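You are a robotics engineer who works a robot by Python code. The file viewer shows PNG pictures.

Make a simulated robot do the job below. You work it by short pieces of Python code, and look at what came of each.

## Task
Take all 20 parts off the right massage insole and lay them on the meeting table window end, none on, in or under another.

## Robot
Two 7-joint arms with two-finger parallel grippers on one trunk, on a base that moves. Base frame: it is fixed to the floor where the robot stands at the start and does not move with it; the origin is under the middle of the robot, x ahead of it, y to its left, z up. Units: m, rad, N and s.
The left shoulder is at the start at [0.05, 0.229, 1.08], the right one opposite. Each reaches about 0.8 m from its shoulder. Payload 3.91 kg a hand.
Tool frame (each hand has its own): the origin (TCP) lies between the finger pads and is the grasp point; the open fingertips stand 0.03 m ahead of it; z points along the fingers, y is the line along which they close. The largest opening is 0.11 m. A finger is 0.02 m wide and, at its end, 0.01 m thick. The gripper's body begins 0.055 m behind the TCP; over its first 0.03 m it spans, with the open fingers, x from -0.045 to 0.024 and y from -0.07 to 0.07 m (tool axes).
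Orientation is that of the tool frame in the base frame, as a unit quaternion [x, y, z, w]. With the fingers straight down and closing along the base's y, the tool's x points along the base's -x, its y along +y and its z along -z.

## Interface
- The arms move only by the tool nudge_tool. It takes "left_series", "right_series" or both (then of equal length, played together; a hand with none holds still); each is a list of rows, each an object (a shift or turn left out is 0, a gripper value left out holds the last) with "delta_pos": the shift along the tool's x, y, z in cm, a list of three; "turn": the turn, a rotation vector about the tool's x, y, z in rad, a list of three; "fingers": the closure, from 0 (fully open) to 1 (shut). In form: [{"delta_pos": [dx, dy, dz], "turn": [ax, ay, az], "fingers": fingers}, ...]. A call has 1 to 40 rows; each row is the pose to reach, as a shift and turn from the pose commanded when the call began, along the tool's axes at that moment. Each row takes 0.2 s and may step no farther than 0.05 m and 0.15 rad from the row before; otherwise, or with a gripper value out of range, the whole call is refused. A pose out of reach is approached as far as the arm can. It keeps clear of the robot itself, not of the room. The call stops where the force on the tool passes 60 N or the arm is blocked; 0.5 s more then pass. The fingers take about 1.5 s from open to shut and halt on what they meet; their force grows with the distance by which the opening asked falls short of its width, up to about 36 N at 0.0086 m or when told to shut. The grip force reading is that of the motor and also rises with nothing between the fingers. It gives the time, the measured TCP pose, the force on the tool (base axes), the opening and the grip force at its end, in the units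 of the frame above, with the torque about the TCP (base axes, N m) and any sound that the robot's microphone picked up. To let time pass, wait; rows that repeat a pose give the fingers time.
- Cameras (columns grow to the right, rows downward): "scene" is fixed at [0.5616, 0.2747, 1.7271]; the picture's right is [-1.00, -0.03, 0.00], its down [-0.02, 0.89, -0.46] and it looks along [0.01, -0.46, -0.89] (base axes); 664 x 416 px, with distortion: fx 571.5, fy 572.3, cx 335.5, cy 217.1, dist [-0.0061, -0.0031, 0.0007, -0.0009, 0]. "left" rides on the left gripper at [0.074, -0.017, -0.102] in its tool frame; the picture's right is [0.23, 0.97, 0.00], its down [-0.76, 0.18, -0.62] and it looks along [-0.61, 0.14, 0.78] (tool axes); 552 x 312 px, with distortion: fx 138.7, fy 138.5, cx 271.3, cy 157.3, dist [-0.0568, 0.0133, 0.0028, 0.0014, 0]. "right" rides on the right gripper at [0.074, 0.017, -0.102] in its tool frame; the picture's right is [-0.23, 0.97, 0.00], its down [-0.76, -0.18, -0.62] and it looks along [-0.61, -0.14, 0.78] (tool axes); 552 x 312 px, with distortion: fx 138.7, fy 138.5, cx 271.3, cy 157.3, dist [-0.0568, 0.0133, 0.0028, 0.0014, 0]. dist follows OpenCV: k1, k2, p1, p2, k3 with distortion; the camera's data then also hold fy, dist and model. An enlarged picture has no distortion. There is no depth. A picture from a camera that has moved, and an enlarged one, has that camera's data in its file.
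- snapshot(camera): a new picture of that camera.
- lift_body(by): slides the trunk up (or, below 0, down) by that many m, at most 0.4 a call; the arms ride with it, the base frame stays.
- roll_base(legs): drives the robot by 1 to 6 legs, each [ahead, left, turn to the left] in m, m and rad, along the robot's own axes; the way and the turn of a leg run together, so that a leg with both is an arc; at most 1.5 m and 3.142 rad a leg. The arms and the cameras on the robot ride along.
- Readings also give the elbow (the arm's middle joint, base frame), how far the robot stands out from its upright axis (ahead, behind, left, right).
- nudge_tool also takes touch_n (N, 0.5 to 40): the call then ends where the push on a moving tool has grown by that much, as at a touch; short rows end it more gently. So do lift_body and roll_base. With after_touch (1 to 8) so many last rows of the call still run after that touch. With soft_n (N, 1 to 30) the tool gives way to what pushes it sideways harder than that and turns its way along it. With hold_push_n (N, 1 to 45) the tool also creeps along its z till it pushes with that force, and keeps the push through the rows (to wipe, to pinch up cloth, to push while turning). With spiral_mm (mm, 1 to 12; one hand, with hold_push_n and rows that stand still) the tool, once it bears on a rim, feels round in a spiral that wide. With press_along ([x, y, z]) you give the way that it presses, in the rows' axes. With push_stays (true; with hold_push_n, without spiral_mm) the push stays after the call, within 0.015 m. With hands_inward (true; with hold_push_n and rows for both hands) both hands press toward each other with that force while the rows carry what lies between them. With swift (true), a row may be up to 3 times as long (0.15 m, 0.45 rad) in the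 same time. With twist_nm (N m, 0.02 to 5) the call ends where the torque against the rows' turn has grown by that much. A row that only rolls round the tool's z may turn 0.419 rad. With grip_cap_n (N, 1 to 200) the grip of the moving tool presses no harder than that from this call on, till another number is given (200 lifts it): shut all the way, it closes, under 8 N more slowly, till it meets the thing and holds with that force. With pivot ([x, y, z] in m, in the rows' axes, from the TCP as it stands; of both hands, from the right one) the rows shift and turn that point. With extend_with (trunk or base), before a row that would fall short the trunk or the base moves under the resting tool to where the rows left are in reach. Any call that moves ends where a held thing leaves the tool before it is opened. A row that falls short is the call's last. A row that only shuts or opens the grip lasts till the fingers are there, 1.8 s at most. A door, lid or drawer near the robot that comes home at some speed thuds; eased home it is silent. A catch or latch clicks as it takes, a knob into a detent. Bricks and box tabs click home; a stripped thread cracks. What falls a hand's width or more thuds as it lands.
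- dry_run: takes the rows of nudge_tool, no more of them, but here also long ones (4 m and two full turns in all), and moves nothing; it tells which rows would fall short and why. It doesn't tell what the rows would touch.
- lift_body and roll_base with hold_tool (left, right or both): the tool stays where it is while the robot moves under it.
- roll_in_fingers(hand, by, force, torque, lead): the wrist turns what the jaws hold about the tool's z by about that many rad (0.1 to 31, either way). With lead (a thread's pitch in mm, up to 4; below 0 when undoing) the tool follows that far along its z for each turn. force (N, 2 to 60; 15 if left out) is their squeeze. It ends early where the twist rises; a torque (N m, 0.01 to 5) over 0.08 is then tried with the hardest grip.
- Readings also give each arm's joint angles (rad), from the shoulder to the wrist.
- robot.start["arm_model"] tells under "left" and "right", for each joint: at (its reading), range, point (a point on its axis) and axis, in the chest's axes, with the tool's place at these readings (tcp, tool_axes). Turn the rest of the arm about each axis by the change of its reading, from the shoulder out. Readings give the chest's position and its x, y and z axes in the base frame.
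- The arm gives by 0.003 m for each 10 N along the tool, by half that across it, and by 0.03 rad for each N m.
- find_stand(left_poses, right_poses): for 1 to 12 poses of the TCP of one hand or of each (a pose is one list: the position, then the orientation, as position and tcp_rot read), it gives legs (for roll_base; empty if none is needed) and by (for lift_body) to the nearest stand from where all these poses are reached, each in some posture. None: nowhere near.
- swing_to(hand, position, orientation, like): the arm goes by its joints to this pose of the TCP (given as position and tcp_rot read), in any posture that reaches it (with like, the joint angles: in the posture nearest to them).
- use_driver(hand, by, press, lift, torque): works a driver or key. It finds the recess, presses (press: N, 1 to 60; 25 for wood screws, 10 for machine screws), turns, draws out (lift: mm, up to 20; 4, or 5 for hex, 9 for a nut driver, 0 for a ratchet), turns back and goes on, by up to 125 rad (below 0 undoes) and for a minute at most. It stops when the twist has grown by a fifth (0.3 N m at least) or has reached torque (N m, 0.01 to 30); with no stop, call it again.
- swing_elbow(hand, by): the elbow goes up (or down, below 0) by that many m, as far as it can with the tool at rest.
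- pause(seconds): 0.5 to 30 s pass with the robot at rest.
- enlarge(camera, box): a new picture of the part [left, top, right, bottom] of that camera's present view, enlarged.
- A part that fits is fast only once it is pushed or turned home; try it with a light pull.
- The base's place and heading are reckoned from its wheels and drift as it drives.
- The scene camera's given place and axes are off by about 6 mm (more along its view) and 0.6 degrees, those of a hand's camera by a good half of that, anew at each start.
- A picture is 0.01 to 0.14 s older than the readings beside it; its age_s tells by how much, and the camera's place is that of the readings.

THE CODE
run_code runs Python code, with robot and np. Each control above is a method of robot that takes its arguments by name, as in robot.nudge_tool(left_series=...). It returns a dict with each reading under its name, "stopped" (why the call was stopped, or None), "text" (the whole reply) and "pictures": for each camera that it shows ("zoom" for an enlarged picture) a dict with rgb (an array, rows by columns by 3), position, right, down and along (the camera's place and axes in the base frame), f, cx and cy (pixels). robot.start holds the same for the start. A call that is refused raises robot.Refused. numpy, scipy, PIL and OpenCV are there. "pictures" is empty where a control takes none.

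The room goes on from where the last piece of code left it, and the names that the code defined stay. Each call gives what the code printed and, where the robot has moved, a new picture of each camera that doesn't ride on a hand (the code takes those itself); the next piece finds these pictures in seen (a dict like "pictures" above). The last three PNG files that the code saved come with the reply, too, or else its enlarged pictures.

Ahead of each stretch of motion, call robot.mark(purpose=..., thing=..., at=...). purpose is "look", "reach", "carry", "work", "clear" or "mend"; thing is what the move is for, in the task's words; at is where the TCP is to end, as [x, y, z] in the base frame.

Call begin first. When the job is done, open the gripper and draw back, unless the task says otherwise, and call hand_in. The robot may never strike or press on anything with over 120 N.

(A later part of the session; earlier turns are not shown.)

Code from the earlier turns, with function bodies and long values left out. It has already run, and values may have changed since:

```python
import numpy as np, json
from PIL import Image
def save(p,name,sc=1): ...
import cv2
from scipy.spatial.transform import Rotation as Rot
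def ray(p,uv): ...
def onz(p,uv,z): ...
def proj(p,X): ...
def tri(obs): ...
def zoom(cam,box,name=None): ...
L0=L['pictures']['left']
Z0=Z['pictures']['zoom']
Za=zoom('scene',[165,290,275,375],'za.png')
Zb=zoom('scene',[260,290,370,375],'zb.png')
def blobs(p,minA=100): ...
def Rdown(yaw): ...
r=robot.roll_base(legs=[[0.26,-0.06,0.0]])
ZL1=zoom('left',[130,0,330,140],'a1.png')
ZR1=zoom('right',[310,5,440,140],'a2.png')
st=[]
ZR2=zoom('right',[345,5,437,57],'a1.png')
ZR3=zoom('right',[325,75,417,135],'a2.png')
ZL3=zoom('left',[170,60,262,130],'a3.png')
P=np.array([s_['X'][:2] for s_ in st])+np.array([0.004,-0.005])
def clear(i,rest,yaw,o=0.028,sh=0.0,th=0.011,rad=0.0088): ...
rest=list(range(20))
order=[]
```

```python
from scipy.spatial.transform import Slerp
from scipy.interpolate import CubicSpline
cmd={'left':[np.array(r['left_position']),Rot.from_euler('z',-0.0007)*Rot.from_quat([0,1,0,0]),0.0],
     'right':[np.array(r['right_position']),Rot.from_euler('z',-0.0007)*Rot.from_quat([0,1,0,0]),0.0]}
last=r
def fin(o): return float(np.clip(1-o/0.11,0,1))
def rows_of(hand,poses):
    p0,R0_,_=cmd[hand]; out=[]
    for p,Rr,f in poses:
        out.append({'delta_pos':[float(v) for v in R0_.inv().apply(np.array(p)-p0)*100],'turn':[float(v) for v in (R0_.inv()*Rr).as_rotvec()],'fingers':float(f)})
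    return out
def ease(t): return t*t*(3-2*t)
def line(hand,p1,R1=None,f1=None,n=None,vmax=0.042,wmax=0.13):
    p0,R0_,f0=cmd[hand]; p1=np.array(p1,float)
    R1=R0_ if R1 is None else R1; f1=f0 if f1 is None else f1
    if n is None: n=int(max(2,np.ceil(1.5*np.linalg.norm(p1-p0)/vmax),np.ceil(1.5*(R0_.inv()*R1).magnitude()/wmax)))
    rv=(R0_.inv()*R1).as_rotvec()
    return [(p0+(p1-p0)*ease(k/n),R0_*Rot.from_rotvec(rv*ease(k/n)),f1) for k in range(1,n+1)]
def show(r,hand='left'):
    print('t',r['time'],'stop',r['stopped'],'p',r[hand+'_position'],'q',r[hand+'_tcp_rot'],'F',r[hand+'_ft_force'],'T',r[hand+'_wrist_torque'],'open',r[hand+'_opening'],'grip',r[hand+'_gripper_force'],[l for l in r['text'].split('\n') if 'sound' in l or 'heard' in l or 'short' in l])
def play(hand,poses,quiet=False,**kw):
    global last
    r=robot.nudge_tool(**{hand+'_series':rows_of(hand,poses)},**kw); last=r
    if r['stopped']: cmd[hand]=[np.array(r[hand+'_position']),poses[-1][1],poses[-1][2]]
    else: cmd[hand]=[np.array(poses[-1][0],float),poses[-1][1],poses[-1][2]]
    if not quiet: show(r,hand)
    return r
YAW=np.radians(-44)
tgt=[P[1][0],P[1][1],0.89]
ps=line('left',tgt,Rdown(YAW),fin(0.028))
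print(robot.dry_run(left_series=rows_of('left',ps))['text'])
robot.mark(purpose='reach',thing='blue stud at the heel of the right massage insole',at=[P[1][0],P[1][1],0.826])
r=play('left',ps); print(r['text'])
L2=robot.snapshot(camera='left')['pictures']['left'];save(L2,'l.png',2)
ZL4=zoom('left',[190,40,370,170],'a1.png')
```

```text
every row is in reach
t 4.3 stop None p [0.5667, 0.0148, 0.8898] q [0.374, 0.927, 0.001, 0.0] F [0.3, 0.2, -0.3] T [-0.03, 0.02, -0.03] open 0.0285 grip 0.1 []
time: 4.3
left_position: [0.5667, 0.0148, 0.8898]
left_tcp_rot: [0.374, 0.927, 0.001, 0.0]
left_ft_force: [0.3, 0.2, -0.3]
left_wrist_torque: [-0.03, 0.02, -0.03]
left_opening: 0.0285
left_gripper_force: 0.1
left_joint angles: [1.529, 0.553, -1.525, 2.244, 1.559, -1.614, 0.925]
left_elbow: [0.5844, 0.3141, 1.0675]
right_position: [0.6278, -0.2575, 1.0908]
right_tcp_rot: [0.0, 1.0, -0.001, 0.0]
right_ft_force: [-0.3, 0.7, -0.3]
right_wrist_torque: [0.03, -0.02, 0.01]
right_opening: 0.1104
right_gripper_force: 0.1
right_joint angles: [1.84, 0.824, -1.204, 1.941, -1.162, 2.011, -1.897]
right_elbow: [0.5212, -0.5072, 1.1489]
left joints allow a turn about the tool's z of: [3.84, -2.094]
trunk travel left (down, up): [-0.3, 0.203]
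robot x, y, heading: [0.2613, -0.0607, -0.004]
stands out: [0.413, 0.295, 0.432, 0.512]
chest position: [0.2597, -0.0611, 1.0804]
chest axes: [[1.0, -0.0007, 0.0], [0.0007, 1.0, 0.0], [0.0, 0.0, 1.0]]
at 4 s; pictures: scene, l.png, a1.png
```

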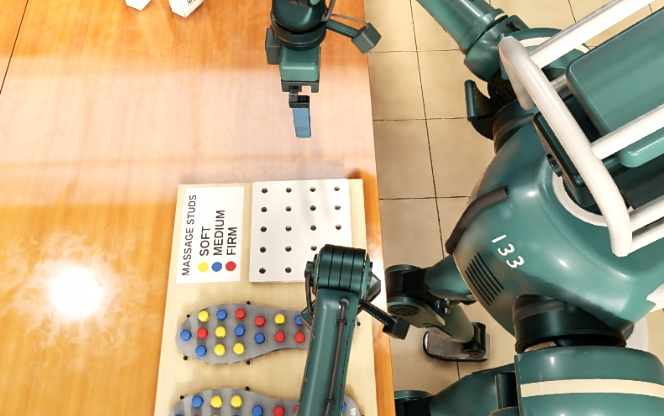

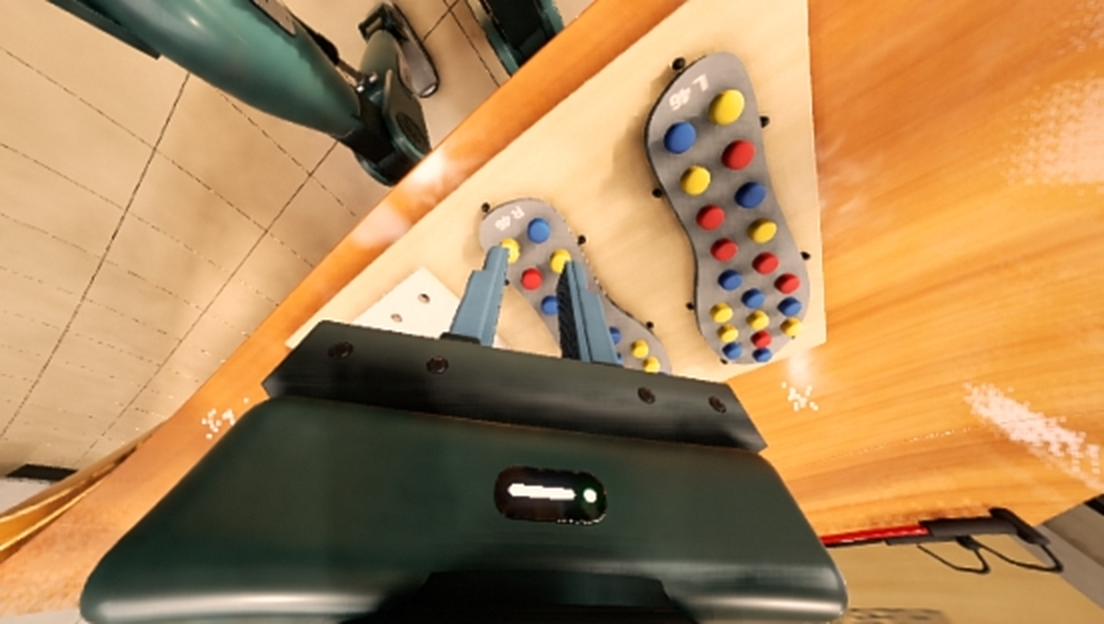

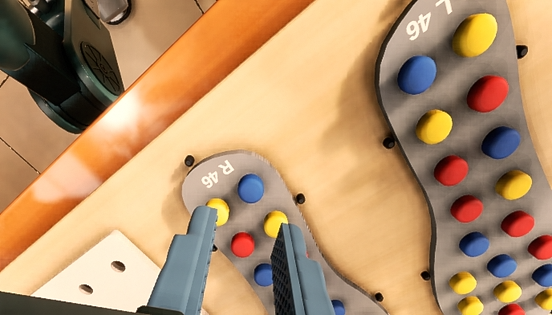

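```python
rL2=r
ZF2=zoom('left',[226,100,318,152])
def big(p,name,sc=2): save(p,name,sc)
big(ZF2,'a1.png')
ZL5=zoom('left',[280,20,440,110],'a2.png'); ZL6=zoom('left',[290,100,450,190],'a3.png')
def toolpose(r,hand='left'): return np.array(r[hand+'_position']),Rot.from_quat(r[hand+'_tcp_rot'])
p,Rr=toolpose(r)
for sx in (1,-1):
    for sy in (-1,1):
        print(sx,sy,(proj(ZF2,p+Rr.apply([0.01*sx,sy*0.01425,0.03]))[0]*2).round(1))
print(Rr.inv().apply(ZF2['position']-p),ZF2['f'],ZF2['cx'],ZF2['cy'])
print(tri([(ZL4,(251,188)),(ZR1,(306,56))]))
```

```text
1 -1 [390.8 299.8]
1 1 [704.5 367. ]
-1 -1 [354.7 491.6]
-1 1 [645.4 548.7]
[ 0.07342297 -0.01550056 -0.102874  ] 817.6 272.3 345.5
(array([0.5678256 , 0.01356853, 0.79800884]), [0.00030038780663976084, 0.00030038780664007824])
at 4 s; pictures: a1.png, a2.png, a3.png
```

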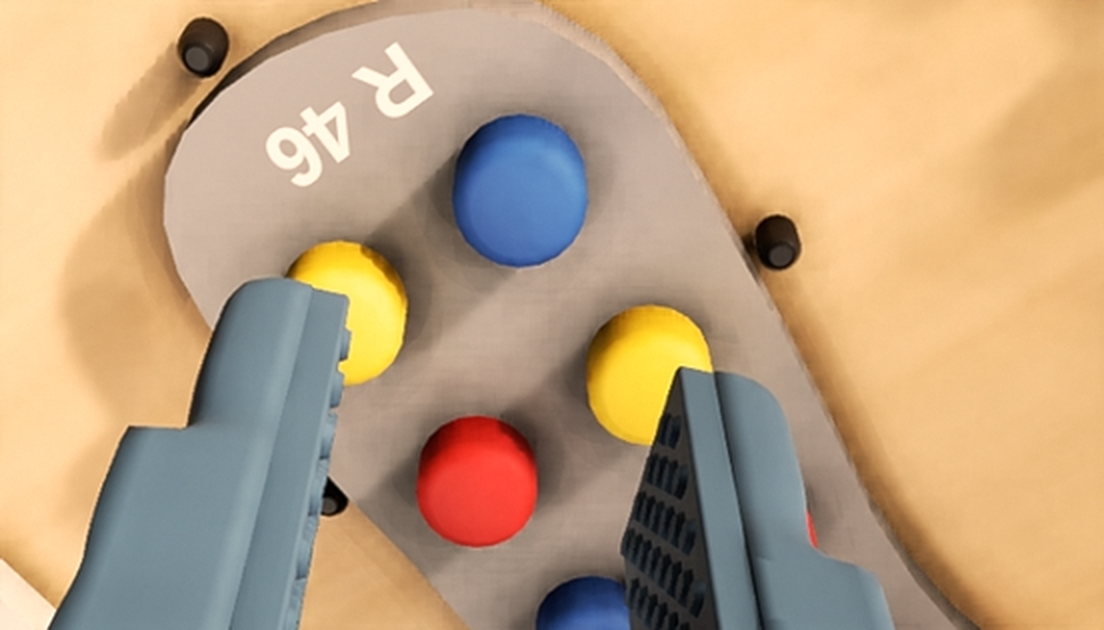

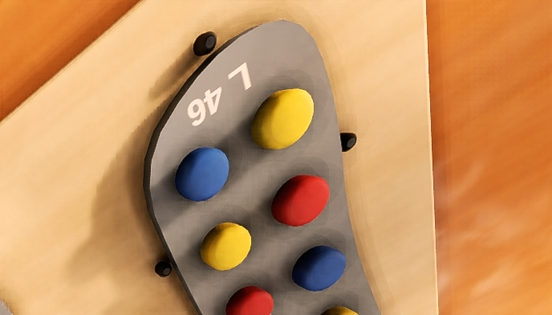

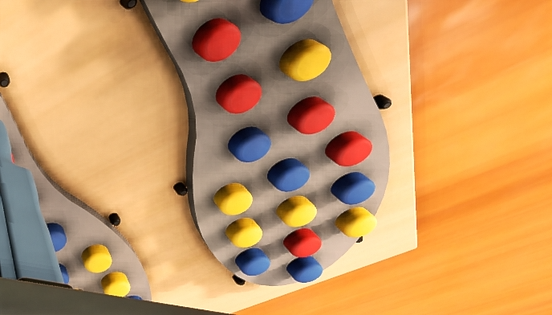

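```python
from scipy.optimize import least_squares
def blobs2(p,minA=30):
    hsv=cv2.cvtColor(p['rgb'],cv2.COLOR_RGB2HSV).astype(int)
    H,Sx,V=hsv[...,0],hsv[...,1],hsv[...,2]
    ms={'y':(H>=19)&(H<=35)&(Sx>128)&(V>70),'r':((H<=6)|(H>=170))&(Sx>115)&(V>55),'b':(H>=104)&(H<=122)&(Sx>85)&(V>50)}
    out=[]
    for c,m in ms.items():
        m=cv2.morphologyEx(m.astype(np.uint8),cv2.MORPH_OPEN,np.ones((3,3)))
        cs,_=cv2.findContours(m,cv2.RETR_EXTERNAL,cv2.CHAIN_APPROX_NONE)
        for k in cs:
            A=cv2.contourArea(k)
            if A<minA or len(k)<8: continue
            x,y,w,h=cv2.boundingRect(k)
            if x<=0 or y<=0 or x+w>=m.shape[1] or y+h>=m.shape[0]: continue
            hull=cv2.convexHull(k); Ah=cv2.contourArea(hull)
            (ex,ey),(a,b),_=cv2.fitEllipse(k)
            if A/Ah<0.93 or abs(Ah/(np.pi*a*b/4)-1)>0.07 or max(a,b)/min(a,b)>1.8: continue
            M=cv2.moments(hull)
            out.append((c,M['m10']/M['m00'],M['m01']/M['m00'],w,h,Ah,k[:,0,:]))
    return out
# left insole studs from the L1 view
ptsL=[(b[0],onz(ZL1,b[1:3],0.799)[0]) for b in blobs2(ZL1,30) if b[1]>315 and b[5]<900]
print(len(ptsL))
pts=[(s_['c'],np.r_[P[i],0.799]) for i,s_ in enumerate(st)]+ptsL
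views=[('S',0,Za),('S',0,Zb),('S',0,Z0),('L',1,ZL1),('L',1,ZL3),('R',2,ZR1),('R',2,ZR2),('R',2,ZR3),('L',3,ZL4),('L',3,ZF2),('L',3,ZL5),('L',3,ZL6)]
def match(views,pts,tol=0.011):
    ob=[]
    for vi,(k,g,p) in enumerate(views):
        off=np.array([-0.004,0.005,0.003]) if k=='S' else np.zeros(3)
        for b in blobs2(p):
            X=onz(p,b[1:3],0.799+off[2])[0]-off
            d=np.dot(X-p['position'],p['along']); rr=ray(p,b[1:3])[0]
            dia=2*np.sqrt(b[5]/np.pi)*d/p['f']*np.sqrt(rr@p['along'])
            c=[(np.linalg.norm(X[:2]-q[1][:2]),j) for j,q in enumerate(pts) if q[0]==b[0]]
            dd,j=min(c)
            if dd<tol and 0.015<dia<0.0205: ob.append((vi,j,np.array(b[1:3]),dia,b[6]))
    return ob
ob=match(views,pts)
for vi in range(len(views)): print(vi,[(o[1],round(o[3]*1e3,1)) for o in ob if o[0]==vi])
```

```text
20
0 [(11, np.float64(18.2)), (14, np.float64(18.3)), (6, np.float64(18.2)), (16, np.float64(18.3)), (7, np.float64(18.0)), (17, np.float64(18.1)), (8, np.float64(18.0)), (12, np.float64(18.0)), (18, np.float64(17.8)), (9, np.float64(17.6)), (19, np.float64(17.7)), (10, np.float64(17.8)), (13, np.float64(17.8))]
1 [(3, np.float64(18.2)), (0, np.float64(18.2)), (6, np.float64(18.2)), (5, np.float64(17.9)), (7, np.float64(18.0)), (8, np.float64(18.0)), (2, np.float64(18.0)), (9, np.float64(17.7)), (1, np.float64(17.7)), (4, np.float64(17.8))]
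2 [(25, np.float64(18.1)), (23, np.float64(18.3)), (15, np.float64(18.0)), (11, np.float64(18.4)), (3, np.float64(18.3)), (14, np.float64(18.5)), (0, np.float64(18.3)), (6, np.float64(18.4)), (16, np.float64(18.4)), (30, np.float64(17.6)), (31, np.float64(17.5)), (5, np.float64(17.8)), (7, np.float64(17.9)), (17, np.float64(18.2)), (8, np.float64(17.9)), (2, np.float64(18.0)), (12, np.float64(17.9)), (37, np.float64(17.3)), (39, np.float64(17.4)), (34, np.float64(17.5)), (18, np.float64(17.4)), (9, np.float64(17.4)), (1, np.float64(17.6)), (19, np.float64(17.5)), (10, np.float64(17.5)), (4, np.float64(17.5)), (13, np.float64(17.7))]
3 [(16, np.float64(17.2)), (21, np.float64(15.8)), (22, np.float64(16.5)), (15, np.float64(17.7)), (14, np.float64(17.7)), (23, np.float64(17.3)), (11, np.float64(17.9)), (24, np.float64(17.5)), (6, np.float64(17.3)), (25, np.float64(17.4)), (3, np.float64(18.1)), (26, np.float64(16.9)), (27, np.float64(17.5)), (17, np.float64(18.2)), (28, np.float64(17.1)), (12, np.float64(18.1)), (29, np.float64(17.1)), (8, np.float64(17.8)), (30, np.float64(17.4)), (7, np.float64(17.8)), (31, np.float64(17.4)), (5, np.float64(17.8)), (32, np.float64(17.5)), (2, np.float64(18.0)), (18, np.float64(15.5)), (13, np.float64(15.9)), (36, np.float64(15.4)), (10, np.float64(15.9)), (37, np.float64(15.7)), (9, np.float64(16.2)), (38, np.float64(15.9)), (4, np.float64(16.6)), (39, np.float64(16.5))]
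4 [(16, np.float64(17.3)), (22, np.float64(17.1)), (15, np.float64(17.6)), (14, np.float64(17.5)), (23, np.float64(17.4)), (11, np.float64(17.8)), (27, np.float64(17.7)), (17, np.float64(17.9)), (12, np.float64(18.1)), (8, np.float64(17.8)), (30, np.float64(17.3)), (34, np.float64(16.4)), (18, np.float64(16.5)), (13, np.float64(17.0)), (36, np.float64(16.3)), (10, np.float64(16.9)), (37, np.float64(16.4)), (9, np.float64(16.8))]
5 [(16, np.float64(15.5)), (14, np.float64(15.5)), (15, np.float64(15.3)), (22, np.float64(15.4)), (11, np.float64(15.9)), (23, np.float64(15.7)), (6, np.float64(16.7)), (3, np.float64(16.4)), (0, np.float64(16.3)), (17, np.float64(16.0)), (27, np.float64(15.3)), (12, np.float64(16.3)), (8, np.float64(16.4)), (7, np.float64(16.4)), (5, np.float64(16.0)), (2, np.float64(17.1)), (10, np.float64(15.0)), (4, np.float64(16.5)), (1, np.float64(15.5))]
6 [(3, np.float64(17.1)), (0, np.float64(17.1)), (2, np.float64(17.5)), (1, np.float64(16.7))]
7 [(16, np.float64(16.9)), (14, np.float64(16.8)), (15, np.float64(16.7)), (22, np.float64(16.6)), (23, np.float64(16.9)), (6, np.float64(17.5)), (17, np.float64(17.0)), (27, np.float64(16.5)), (12, np.float64(17.1)), (8, np.float64(17.1)), (13, np.float64(16.5)), (10, np.float64(15.7)), (9, np.float64(15.5))]
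8 [(23, np.float64(16.4)), (25, np.float64(16.9)), (26, np.float64(16.5)), (2, np.float64(17.8)), (30, np.float64(16.8)), (31, np.float64(16.6)), (32, np.float64(16.6)), (4, np.float64(15.4)), (1, np.float64(16.4)), (39, np.float64(15.8))]
9 [(2, np.float64(17.7)), (1, np.float64(16.9))]
10 [(25, np.float64(16.8)), (26, np.float64(16.5)), (32, np.float64(16.7)), (39, np.float64(16.0))]
11 [(11, np.float64(16.5)), (23, np.float64(16.6)), (29, np.float64(16.4)), (30, np.float64(17.0)), (31, np.float64(16.9))]
at 4 s; pictures: none, as the robot has not moved
```

```python
NOM={'L':(np.array([0.074,-0.017,-0.102]),),'R':(np.array([0.074,0.017,-0.102]),)}
def camM(p): 
    M=np.array([p['right'],p['down'],p['along']]).T; u,s_,vt=np.linalg.svd(M); return u@vt
def corr(p,d,g=np.zeros(6)):
    M=camM(p); q=dict(p)
    M2=Rot.from_rotvec(g[3:]).as_matrix()@M@Rot.from_rotvec(d[3:]).as_matrix()
    q['position']=np.array(p['position'])+M@d[:3]+g[:3]; q['right'],q['down'],q['along']=M2.T
    return q
def pj(p,X):
    c=(np.atleast_2d(X)-p['position'])@np.array([p['right'],p['down'],p['along']]).T
    return np.c_[p['cx']+p['f']*c[:,0]/c[:,2],p['cy']+p['f']*c[:,1]/c[:,2]],c[:,2]
# the nominal camera in the tool frame, averaged over the readings
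def rel(p,r,hand='left'):
    t,Rr=toolpose(r,hand); return Rr.inv().apply(p['position']-t),Rr.inv().as_matrix()@camM(p)
print(rel(L0,robot.start)); print(rel(L2,rL2)); print(rel(ZF2,rL2)[0],rel(ZL4,rL2)[0])
print(L2['position'],ZF2['position'],ZL4['position'],ZL5['position'])
print(robot.start['left_position'],{k:(v if not isinstance(v,dict) else list(v)) for k,v in robot.snapshot(camera='left').items()})
```

```text
(array([ 0.07252547, -0.0155488 , -0.10307667]), array([[ 0.22667327, -0.76300503, -0.60534499],
       [ 0.97396745,  0.17921912,  0.13880893],
       [ 0.00257749, -0.62105059,  0.78376624]]))
(array([ 0.07342297, -0.01550056, -0.102874  ]), array([[ 0.22765757, -0.7623949 , -0.60574421],
       [ 0.97374024,  0.17734683,  0.1427517 ],
       [-0.00140635, -0.62233602,  0.78274894]]))
[ 0.07342297 -0.01550056 -0.102874  ] [ 0.07342297 -0.01550056 -0.102874  ]
[0.503  0.0544 0.9927] [0.503  0.0544 0.9927] [0.503  0.0544 0.9927] [0.503  0.0544 0.9927]
[0.4473, 0.2081, 1.0492] {'stopped': None, 'text': 'taken', 'taken': '', 'pictures': ['left']}
at 4 s; pictures: none, as the robot has not moved
```

```python
Mn=np.array([[0.2275,0.9738,0.0],[-0.7627,0.1782,-0.6217],[-0.6054,0.1414,0.7832]]).T
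u,_,vt=np.linalg.svd(Mn); Mn=u@vt; tn=np.array([0.0735,-0.016,-0.1027])
def cam2tool(p):  # tool pose implied by the camera's given place
    Rt=camM(p)@Mn.T; return np.array(p['position'])-Rt@tn,Rt
fing=[(ZF2,(1,-1),0.0285,(347/2,296/2)),(ZF2,(1,1),0.0285,(680/2,367/2)),(ZF2,(-1,1),0.0285,(620/2,553/2))]
def solve(views,ob,pts,fing,verbose=True):
    G=max(v[1] for v in views)+1; n=len(pts)
    def unpack(x): return {'L':x[0:6],'R':x[6:12],'S':x[12:18]},x[18:18+6*G].reshape(G,6),x[18+6*G:18+6*G+2*n].reshape(n,2),x[-4:]
    byv=[[o for o in ob if o[0]==vi] for vi in range(len(views))]
    def res(x):
        d,g,xy,(z,dl,sx,sy)=unpack(x); R_=[]
        X=np.c_[xy,z+sx*(xy[:,0]-0.68)+sy*xy[:,1]]
        for (k,gi,p),os in zip(views,byv):
            if not os: continue
            uv,dep=pj(corr(p,d[k],g[gi]),X[[o[1] for o in os]])
            R_.append((((uv-np.array([o[2] for o in os]))*dep[:,None]/p['f'])/0.0004).ravel())
        for p,(a,b),o,uv0 in fing:
            t,Rt=cam2tool(p); uv,dep=pj(corr(p,d['L']),t+Rt@np.array([0.01*a,b*(o/2+dl),0.03]))
            R_.append((uv[0]-uv0)*dep[0]/p['f']/0.0004)
        for k,(a,b) in {'L':(0.003,0.006),'R':(0.004,0.007),'S':(0.008,0.012)}.items(): R_+= [d[k][:3]/a,d[k][3:]/b]
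        R_+=[g[:,:3].ravel()/0.0005,g[:,3:].ravel()/0.002,(xy-np.array([q[1][:2] for q in pts])).ravel()/0.05,np.array([dl/0.001,sx/0.003,sy/0.003])]
        return np.concatenate(R_)
    x0=np.r_[np.zeros(18+6*G),np.array([q[1][:2] for q in pts]).ravel(),0.799,0,0,0]
    s=least_squares(res,x0,loss='soft_l1',x_scale=1e-3)
    d,g,xy,e=unpack(s.x)
    C=np.linalg.inv(s.jac.T@s.jac)
    if verbose:
        print('rms',np.sqrt(np.mean(s.fun**2)),'z',e.round(4),'sd z',np.sqrt(C[-4,-4]).round(4))
        for k in d: print(k,(d[k][:3]*1e3).round(1),np.degrees(d[k][3:]).round(2))
        print((g*1e3).round(1))
    return d,g,xy,e
d_,g_,xy_,e_=solve(views,ob,pts,fing)
print(xy_[:20].round(4))
print(cam2tool(ZF2)[0],cmd['left'][0],rL2['left_position'])
```

```text
rms 0.5441954513551818 z [ 7.931e-01  6.000e-04 -2.100e-03  2.000e-04] sd z 0.0028
L [3.4 0.7 1.4] [0.2  0.06 0.44]
R [ 2.  -2.   3.2] [-0.23 -0.19  0.17]
S [-7.5 -0.4 17.7] [-0.13 -0.04 -0.07]
[[ 0.  -0.  -0.   0.1 -0.   0. ]
 [-0.3  0.2  0.2  0.4  1.4 -0. ]
 [ 0.   0.  -0.  -0.1 -0.3 -0.3]
 [ 0.2 -0.2 -0.2 -0.5 -1.  -0.4]]
[[ 0.5739 -0.0143]
 [ 0.5718  0.0154]
 [ 0.6046 -0.0121]
 [ 0.6028  0.0164]
 [ 0.6365 -0.0121]
 [ 0.6347  0.0169]
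 [ 0.6694 -0.0125]
 [ 0.6677  0.0166]
 [ 0.7022 -0.0083]
 [ 0.7005  0.0204]
 [ 0.7342  0.0092]
 [ 0.7324  0.0378]
 [ 0.7358 -0.0197]
 [ 0.7667 -0.0171]
 [ 0.7648  0.0115]
 [ 0.763   0.0402]
 [ 0.7962 -0.0146]
 [ 0.7945  0.0146]
 [ 0.7928  0.0432]
 [ 0.8213  0.0185]]
[0.56725347 0.01520056 0.89003338] [0.56790657 0.01447394 0.89      ] [0.5667, 0.0148, 0.8898]
at 4 s; pictures: none, as the robot has not moved
```

```python
r=play('left',line('left',[0.569,0.0165,0.850],n=3))
rL3=r
ZF3=zoom('left',[226,100,318,152]); big(ZF3,'a1.png')
ZL7=zoom('left',[320,20,480,110],'a2.png'); ZL8=zoom('left',[310,100,470,190],'a3.png')
ZL9=zoom('left',[226,130,318,182])
```

```text
t 5.3 stop None p [0.5691, 0.0166, 0.8499] q [0.373, 0.928, 0.0, -0.001] F [0.0, 0.6, -1.2] T [-0.02, 0.01, -0.04] open 0.0285 grip 0.0 []
at 5 s; pictures: scene, a1.png, a2.png, a3.png
```

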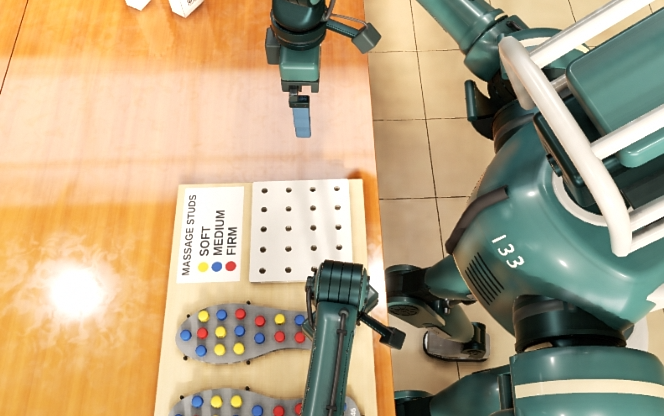

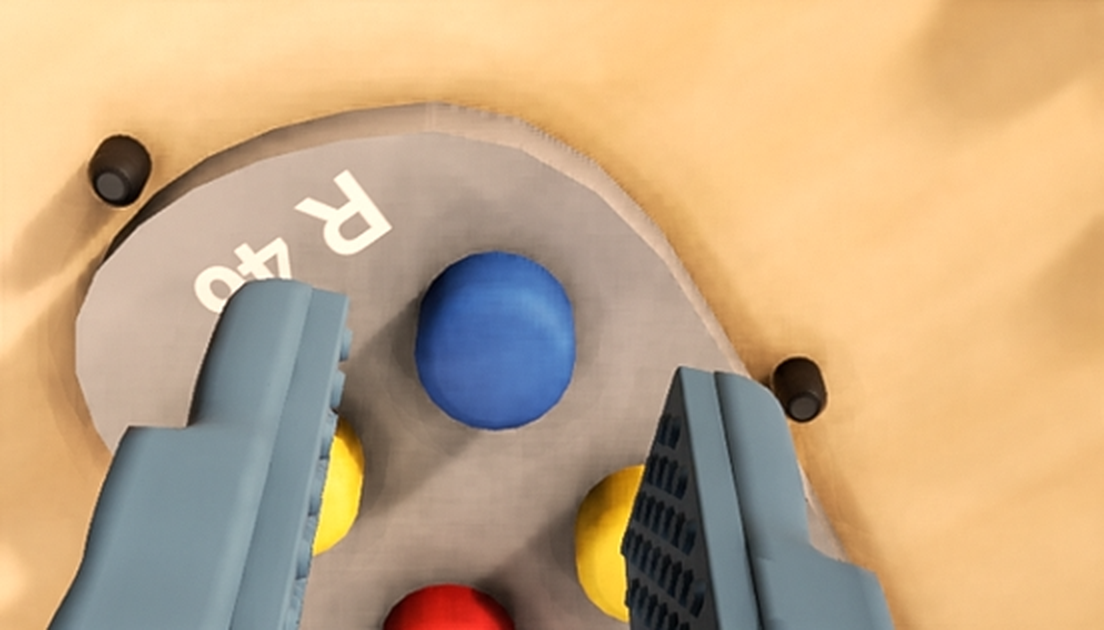

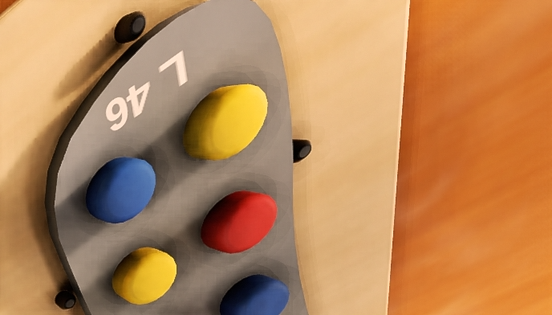

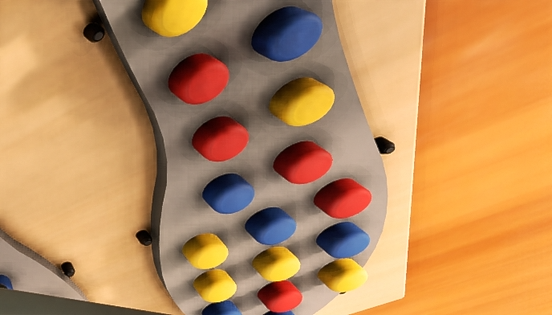

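```python
pts=[(q[0],np.r_[xy_[j],0.799]) for j,q in enumerate(pts)]
pts_m=[(q[0],q[1]-np.array([0.003,0,0])) for q in pts]
views+= [('L',4,ZF3),('L',4,ZL7),('L',4,ZL8),('L',4,ZL9)]
def seg(p,uv,c,rad):
    # outline of one head, by chromaticity against its local surround, to sub-pixel
    im=cv2.GaussianBlur(p['rgb'].astype(np.float32),(0,0),0.6)+4
    ch=im/im.sum(2,keepdims=True)
    from scipy.ndimage import map_coordinates as mc
    out=[]
    for a in np.linspace(0,2*np.pi,48,endpoint=False):
        t=np.arange(0.3*rad,1.9*rad,0.25); x=uv[0]+t*np.cos(a); y=uv[1]+t*np.sin(a)
        if x.min()<0 or y.min()<0 or x.max()>im.shape[1]-1 or y.max()>im.shape[0]-1:
            k=(x>=0)&(y>=0)&(x<=im.shape[1]-1)&(y<=im.shape[0]-1); x,y,t=x[k],y[k],t[k]
        if len(t)<12: continue
        v=np.array([mc(ch[...,k],[y,x],order=1) for k in range(3)])
        f={'b':v[2]-v[0],'r':v[0]-v[1],'y':v[1]-v[2]}[c]
        f0=np.median(f[:6]); bg={'b':-0.06,'r':0.05,'y':0.03}[c]
        th=bg+0.42*(f0-bg)
        k=np.argmax(f<th)
        if k==0: continue
        tt=t[k-1]+0.25*(f[k-1]-th)/(f[k-1]-f[k])
        out.append([uv[0]+tt*np.cos(a),uv[1]+tt*np.sin(a)])
    return np.array(out)
ob=match(views,pts_m,0.012)
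ob2=[]
for vi,j,uv,dia,k in ob:
    rad=np.sqrt(cv2.contourArea(cv2.convexHull(k))/np.pi)
    c=seg(views[vi][2],uv,pts[j][0],rad)
    if len(c)<48: continue
    h=cv2.convexHull(c.astype(np.float32)); A=cv2.contourArea(c.astype(np.float32))
    if A/cv2.contourArea(h)<0.965: continue
    M=cv2.moments(h); ob2.append((vi,j,np.array([M['m10'],M['m01']])/M['m00'],dia,c))
print(len(ob),len(ob2),[sum(o[0]==v for o in ob2) for v in range(len(views))])
d_,g_,xy_,e_=solve(views,ob2,pts,fing)
print(xy_[:4].round(4))
def overlay(vi,name):
    im=cv2.resize(views[vi][2]['rgb'],None,fx=2,fy=2,interpolation=cv2.INTER_CUBIC)
    for o in ob2:
        if o[0]==vi:
            for q in o[4]: cv2.circle(im,(int(round(q[0]*2+.5)),int(round(q[1]*2+.5))),1,(0,255,0),-1)
    Image.fromarray(im).save(name)
overlay(14,'a1.png');overlay(7,'a2.png');overlay(3,'a3.png')
```

```text
172 172 [13, 10, 27, 33, 18, 19, 4, 13, 11, 2, 4, 9, 1, 4, 2, 2]
rms 0.2446659759070047 z [ 7.913e-01  6.000e-04 -1.100e-03 -6.000e-04] sd z 0.0025
L [3.6 0.8 1.5] [ 0.26 -0.02  0.41]
R [ 0.7 -0.7  3.6] [-0.15 -0.21  0.09]
S [-4.1 -0.3 16.4] [-0.1  -0.23 -0.01]
[[ 0.  -0.  -0.   0.1 -0.1  0.1]
 [-0.2  0.2  0.2  0.7  0.6  0.6]
 [ 0.   0.  -0.  -0.2 -0.2 -0.3]
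 [ 0.1 -0.3 -0.  -0.6  0.2 -1.3]
 [ 0.1  0.1 -0.1  0.2 -0.3  0. ]]
[[ 0.5739 -0.0146]
 [ 0.5719  0.0145]
 [ 0.6048 -0.0129]
 [ 0.6029  0.0159]]
at 5 s; pictures: a1.png, a2.png, a3.png
```

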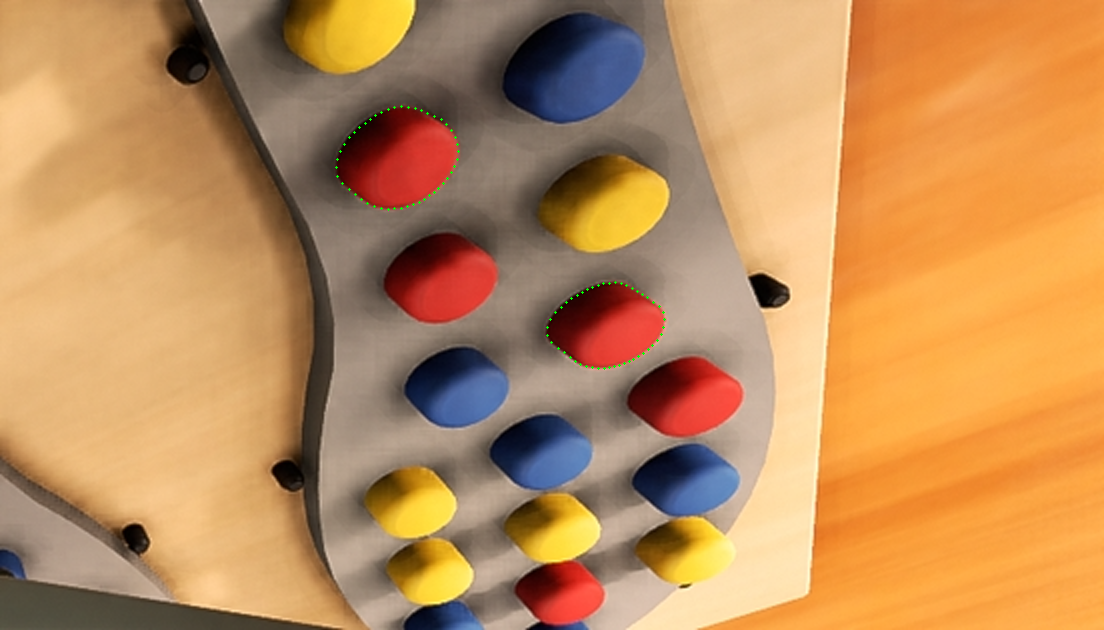

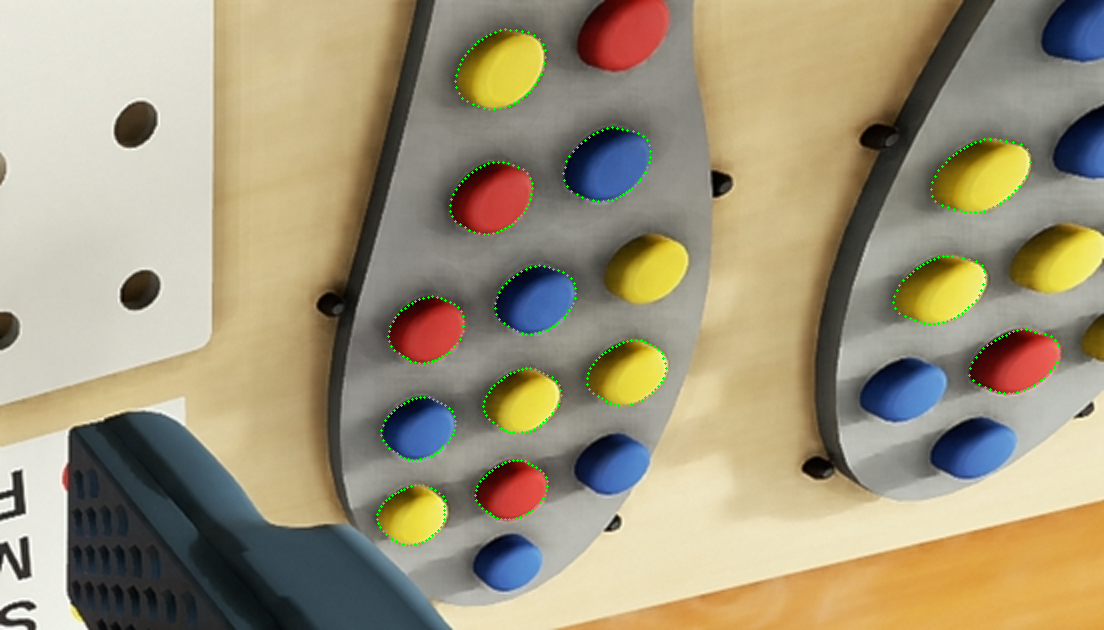

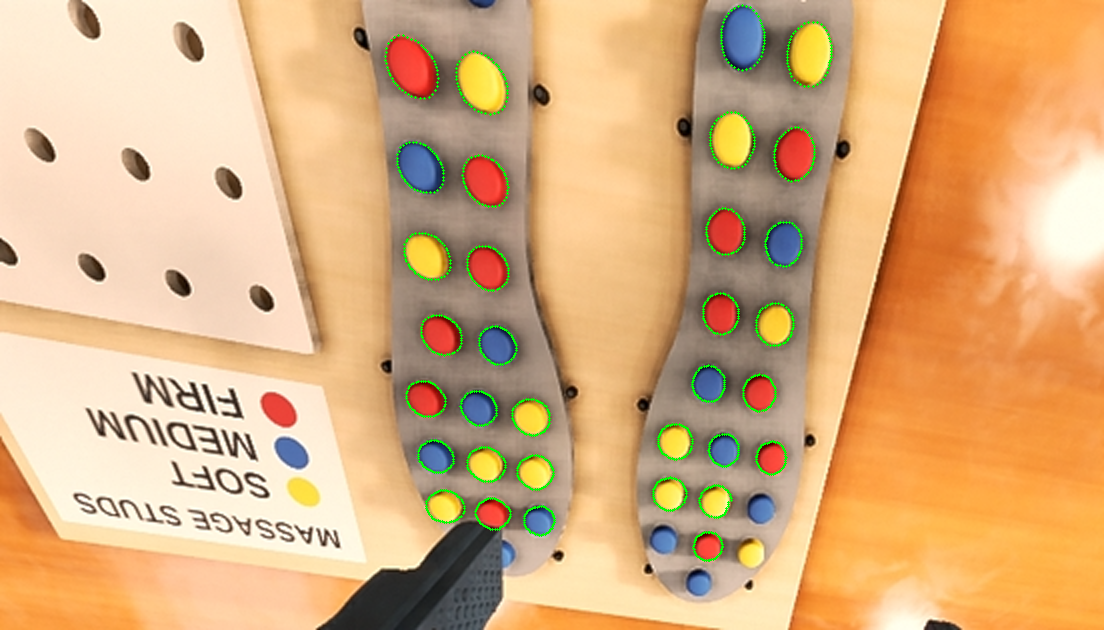

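```python
def cv_(vi): 
    k,gi,p=views[vi]; return corr(p,d_[k],g_[gi])
ang=np.linspace(0,2*np.pi,40,endpoint=False); dirs=np.c_[np.cos(ang),np.sin(ang)]
def model(c,sh):
    Rr,zt,zb,ft,fb=sh; t=np.linspace(0,np.pi/2,5)
    prof=[(Rr-ft+ft*np.cos(a),zt-ft+ft*np.sin(a)) for a in t]+[(Rr-fb+fb*np.cos(a),zb+fb-fb*np.sin(a)) for a in t]
    return np.concatenate([np.c_[c[0]+r_*dirs[:,0],c[1]+r_*dirs[:,1],np.full(40,z)] for r_,z in prof])
sel=[o for o in ob2 if o[0] in (6,7,9,10,11,12,13,14,15)]
def rs(sh):
    out=[]
    for vi,j,uv,dia,c in sel:
        p=cv_(vi); q,dep=pj(p,model(xy_[j],sh))
        out.append(((q@dirs.T).max(0)-(c@dirs.T).max(0))*dep.mean()/p['f']*1e3)
    return np.concatenate(out)
s=least_squares(rs,[0.0085,0.796,0.786,0.003,0.001],x_scale=1e-3,loss='soft_l1',f_scale=0.2); print(s.x.round(4),np.std(s.fun)); SH=s.x
cL=lambda p,gi: corr(p,d_['L'],g_[gi]); cR=lambda p: corr(p,d_['R'],g_[2]); cS=lambda p: corr(p,d_['S'],g_[0])
# corner of the R's foot, and the heel pin's top
print(tri([(cL(ZF2,3),(402/2,43/2)),(cL(ZF3,4),(348/2,171/2)),(cR(ZR2),(516/2,127/2))]))
print('pin top',tri([(cL(ZF2,3),(200/2,58/2)),(cL(ZF3,4),(111/2,186/2)),(cR(ZR2),(388/2,84/2))]))
print('board far +y corner',tri([(cL(ZL1,1),(397,313)),(cL(ZL6,3),(417,247)),(cL(ZL8,4),(403,297))]))
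t,Rt=cam2tool(ZF3); print(t,cmd['left'][0],rL3['left_position'],Rt.T@(np.r_[xy_[1],e_[0]]-t-g_[4][:3]))
```

```text
[8.500e-03 7.963e-01 7.868e-01 2.200e-03 6.000e-04] 0.28570298019003026
(array([0.55002255, 0.01093643, 0.78780017]), [0.00038117973063948337, 0.00038182727910150563, 3.147575195008652e-05])
pin top (array([ 0.53901226, -0.01181574,  0.78527047]), [0.000386330385933507, 0.00022972557169829234, 0.000362752752350817])
board far +y corner (array([0.84122264, 0.22090429, 0.78181074]), [0.005957105870661912, 0.002807497919295871, 0.003292216974837666])
[0.56830245 0.01670573 0.84891291] [0.569  0.0165 0.85  ] [0.5691, 0.0166, 0.8499] [-0.00420115  0.00081449  0.05753659]
at 5 s; pictures: none, as the robot has not moved
```

```python
Rq=Rdown(YAW); f=fin(0.028); x,y=0.5706,0.0160
zs=[0.845,0.840,0.835,0.830,0.826,0.8235]+list(np.arange(0.822,0.8105,-0.0012))
r=play('left',[(np.array([x,y,z]),Rq,f) for z in zs],touch_n=2.5)
print(r['text'])
rL4=r
ZF4=zoom('left',[226,110,318,162]); big(ZF4,'a1.png')
```

```text
t 7.7 stop stopped in row 9 (left hand): the force on the tool changed by as much as was asked; the commanded pose now lies on the row's line, as far along as the tool got p [0.5699, 0.0161, 0.8202] q [0.373, 0.928, 0.0, -0.001] F [-0.4, 0.2, 0.1] T [-0.01, 0.02, 0.02] open 0.0285 grip 0.2 []
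time: 7.7
left_position: [0.5699, 0.0161, 0.8202]
left_tcp_rot: [0.373, 0.928, 0.0, -0.001]
left_ft_force: [-0.4, 0.2, 0.1]
left_wrist_torque: [-0.01, 0.02, 0.02]
left_opening: 0.0285
left_gripper_force: 0.2
left_joint angles: [1.395, 0.557, -1.662, 2.206, 1.342, -1.515, 0.897]
left_elbow: [0.5785, 0.3149, 1.0349]
right_position: [0.6278, -0.2576, 1.0908]
right_tcp_rot: [0.0, 1.0, -0.001, 0.0]
right_ft_force: [-0.3, -0.7, 0.1]
right_wrist_torque: [0.02, 0.02, 0.0]
right_opening: 0.1104
right_gripper_force: 0.0
right_joint angles: [1.834, 0.827, -1.206, 1.948, -1.168, 2.005, -1.897]
right_elbow: [0.5227, -0.5046, 1.1486]
left joints allow a turn about the tool's z of: [3.84, -2.269]
trunk travel left (down, up): [-0.303, 0.2]
robot x, y, heading: [0.2613, -0.0607, -0.004]
stands out: [0.413, 0.295, 0.435, 0.512]
chest position: [0.2605, -0.0609, 1.0816]
chest axes: [[1.0, -0.0007, 0.0], [0.0007, 1.0, 0.0], [0.0, 0.0, 1.0]]
stopped in row 9 (left hand): the force on the tool changed by as much as was asked; the commanded pose now lies on the row's line, as far along as the tool got
at 8 s; pictures: scene, a1.png
```

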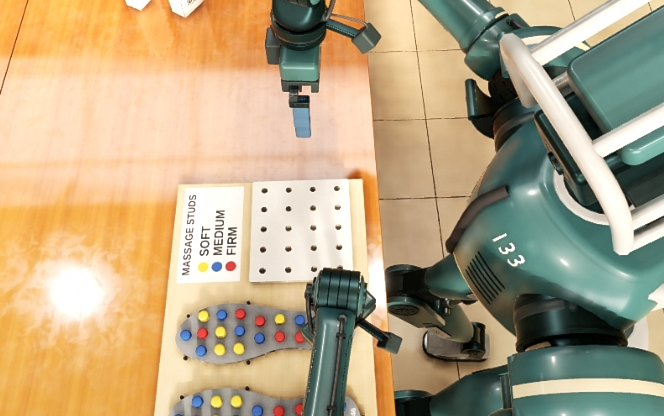

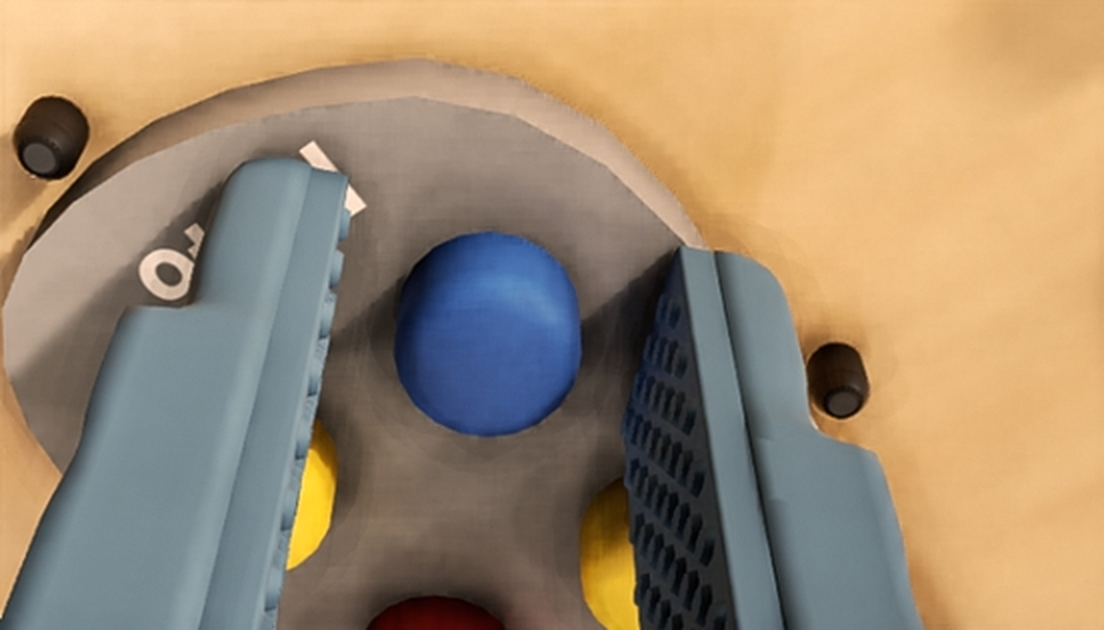

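```python
views+=[('L',5,ZF4)]
bl=[b for b in blobs2(ZF4,500) if b[0]=='b'][0]
c=seg(ZF4,bl[1:3],'b',np.sqrt(bl[5]/np.pi)); M=cv2.moments(cv2.convexHull(c.astype(np.float32))); uv=np.array([M['m10'],M['m01']])/M['m00']
ob2.append((len(views)-1,1,uv,0.017,c))
ZH=0.7945   # middle of the heads, from the touch
def solve2(views,ob,pts,fing,zh=ZH):
    G=max(v[1] for v in views)+1; n=len(pts)
    def unpack(x): return {'L':x[0:6],'R':x[6:12],'S':x[12:18]},x[18:18+6*G].reshape(G,6),x[18+6*G:18+6*G+2*n].reshape(n,2),x[-4:]
    byv=[[o for o in ob if o[0]==vi] for vi in range(len(views))]
    def res(x):
        d,g,xy,(z,dl,sx,sy)=unpack(x); R_=[]
        X=np.c_[xy,z+sx*(xy[:,0]-0.57)+sy*xy[:,1]]
        for (k,gi,p),os in zip(views,byv):
            if not os: continue
            uv,dep=pj(corr(p,d[k],g[gi]),X[[o[1] for o in os]])
            R_.append((((uv-np.array([o[2] for o in os]))*dep[:,None]/p['f'])/0.0002).ravel())
        for p,(a,b),o,uv0 in fing:
            t,Rt=cam2tool(p); uv,dep=pj(corr(p,d['L']),t+Rt@np.array([0.01*a,b*(o/2+dl),0.03]))
            R_.append((uv[0]-uv0)*dep[0]/p['f']/0.0003)
        for k,(a,b) in {'L':(0.003,0.006),'R':(0.004,0.007),'S':(0.01,0.012)}.items(): R_+= [d[k][:3]/a,d[k][3:]/b]
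        R_+=[g[:,:3].ravel()/0.0005,g[:,3:].ravel()/0.002,(xy-np.array([q[1][:2] for q in pts])).ravel()/0.05,np.array([dl/0.001,sx/0.002,sy/0.002,(z-zh)/0.0004])]
        return np.concatenate(R_)
    x0=np.r_[np.zeros(18+6*G),np.array([q[1][:2] for q in pts]).ravel(),zh,0,0,0]
    s=least_squares(res,x0,loss='soft_l1',x_scale=1e-3)
    d,g,xy,e=unpack(s.x)
    print('rms',np.sqrt(np.mean(s.fun**2)),'z',e.round(4))
    for k in d: print(k,(d[k][:3]*1e3).round(1),np.degrees(d[k][3:]).round(2))
    print((g*1e3).round(1))
    return d,g,xy,e
d_,g_,xy_,e_=solve2(views,ob2,pts,fing)
print(xy_[:20].round(4))
t,Rt=cam2tool(ZF4); print(t,cmd['left'][0],Rt.T@(np.r_[xy_[1],e_[0]]-t-g_[5][:3]))
X=onz(corr(ZF4,d_['L']),uv,t[2]-0.03+0.005)[0]; print(Rt.T@(X-t))
```

```text
rms 0.3994282850696416 z [ 0.7944  0.0008 -0.001  -0.0008]
L [ 3.5  1.2 -0.6] [0.23 0.01 0.45]
R [ 1.9 -1.1  1.5] [-0.19 -0.23  0.13]
S [-2.8 -2.9 17.4] [-0.25 -0.25  0.01]
[[ 0.  -0.  -0.   0.1 -0.1  0. ]
 [-0.5  0.2  0.1  0.8  0.5  0.6]
 [ 0.   0.  -0.  -0.2 -0.2 -0.3]
 [ 0.3 -0.6  0.2 -0.5  0.5 -1.3]
 [ 0.1 -0.   0.1 -0.3 -1.3 -0.2]
 [-0.1  0.3 -0.1  0.6  0.3  0.2]]
[[ 0.573  -0.0139]
 [ 0.5711  0.015 ]
 [ 0.6037 -0.0123]
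 [ 0.6019  0.0164]
 [ 0.6357 -0.0121]
 [ 0.6338  0.0166]
 [ 0.6686 -0.0124]
 [ 0.6668  0.0163]
 [ 0.7013 -0.0086]
 [ 0.6995  0.0202]
 [ 0.7332  0.0089]
 [ 0.7314  0.0376]
 [ 0.7349 -0.0199]
 [ 0.7658 -0.0174]
 [ 0.764   0.0116]
 [ 0.7622  0.0401]
 [ 0.7956 -0.0145]
 [ 0.7938  0.0143]
 [ 0.792   0.043 ]
 [ 0.8205  0.0183]]
[0.57073007 0.0151424  0.82135512] [0.5699 0.0161 0.8202] [-5.29010889e-04 -1.97194514e-05  2.68313255e-02]
[ 0.00037054 -0.00024983  0.02499952]
at 8 s; pictures: none, as the robot has not moved
```

```python
RA=zoom('right',[335,0,437,80])
p0=cmd['left'][0].copy(); p0[:2]=[0.5706,0.0160]; cmd['left'][0]=p0.copy()
robot.mark(purpose='work',thing='blue stud at the heel of the right massage insole',at=[0.5706,0.016,0.845])
r=play('left',[(p0+[0,0,0.0006],Rq,fin(0.020)),(p0+[0,0,0.0006],Rq,fin(0.009))])
r=play('left',[(p0+[0,0,0.0006+dz],Rq,fin(0.009)) for dz in (0.001,0.002,0.003)])
print(r['text'].split('\n')[-1])
ZF5=zoom('left',[226,110,318,162]); big(ZF5,'a1.png')
RB=zoom('right',[335,0,437,80])
Image.fromarray(np.vstack([RA['rgb'],RB['rgb']])).resize((1104,1260)).save('a2.png')
```

```text
t 8.7 stop None p [0.5699, 0.016, 0.8204] q [0.373, 0.928, 0.001, 0.0] F [-1.4, -1.8, 1.0] T [0.02, -0.03, 0.0] open 0.0154 grip 23.5 []
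t 9.6 stop None p [0.5714, 0.0139, 0.8241] q [0.373, 0.928, 0.0, -0.001] F [0.1, -0.2, 0.1] T [-0.01, 0.0, 0.0] open 0.0154 grip 23.5 ['heard: pop']
heard: pop
at 10 s; pictures: scene, a1.png, a2.png
```

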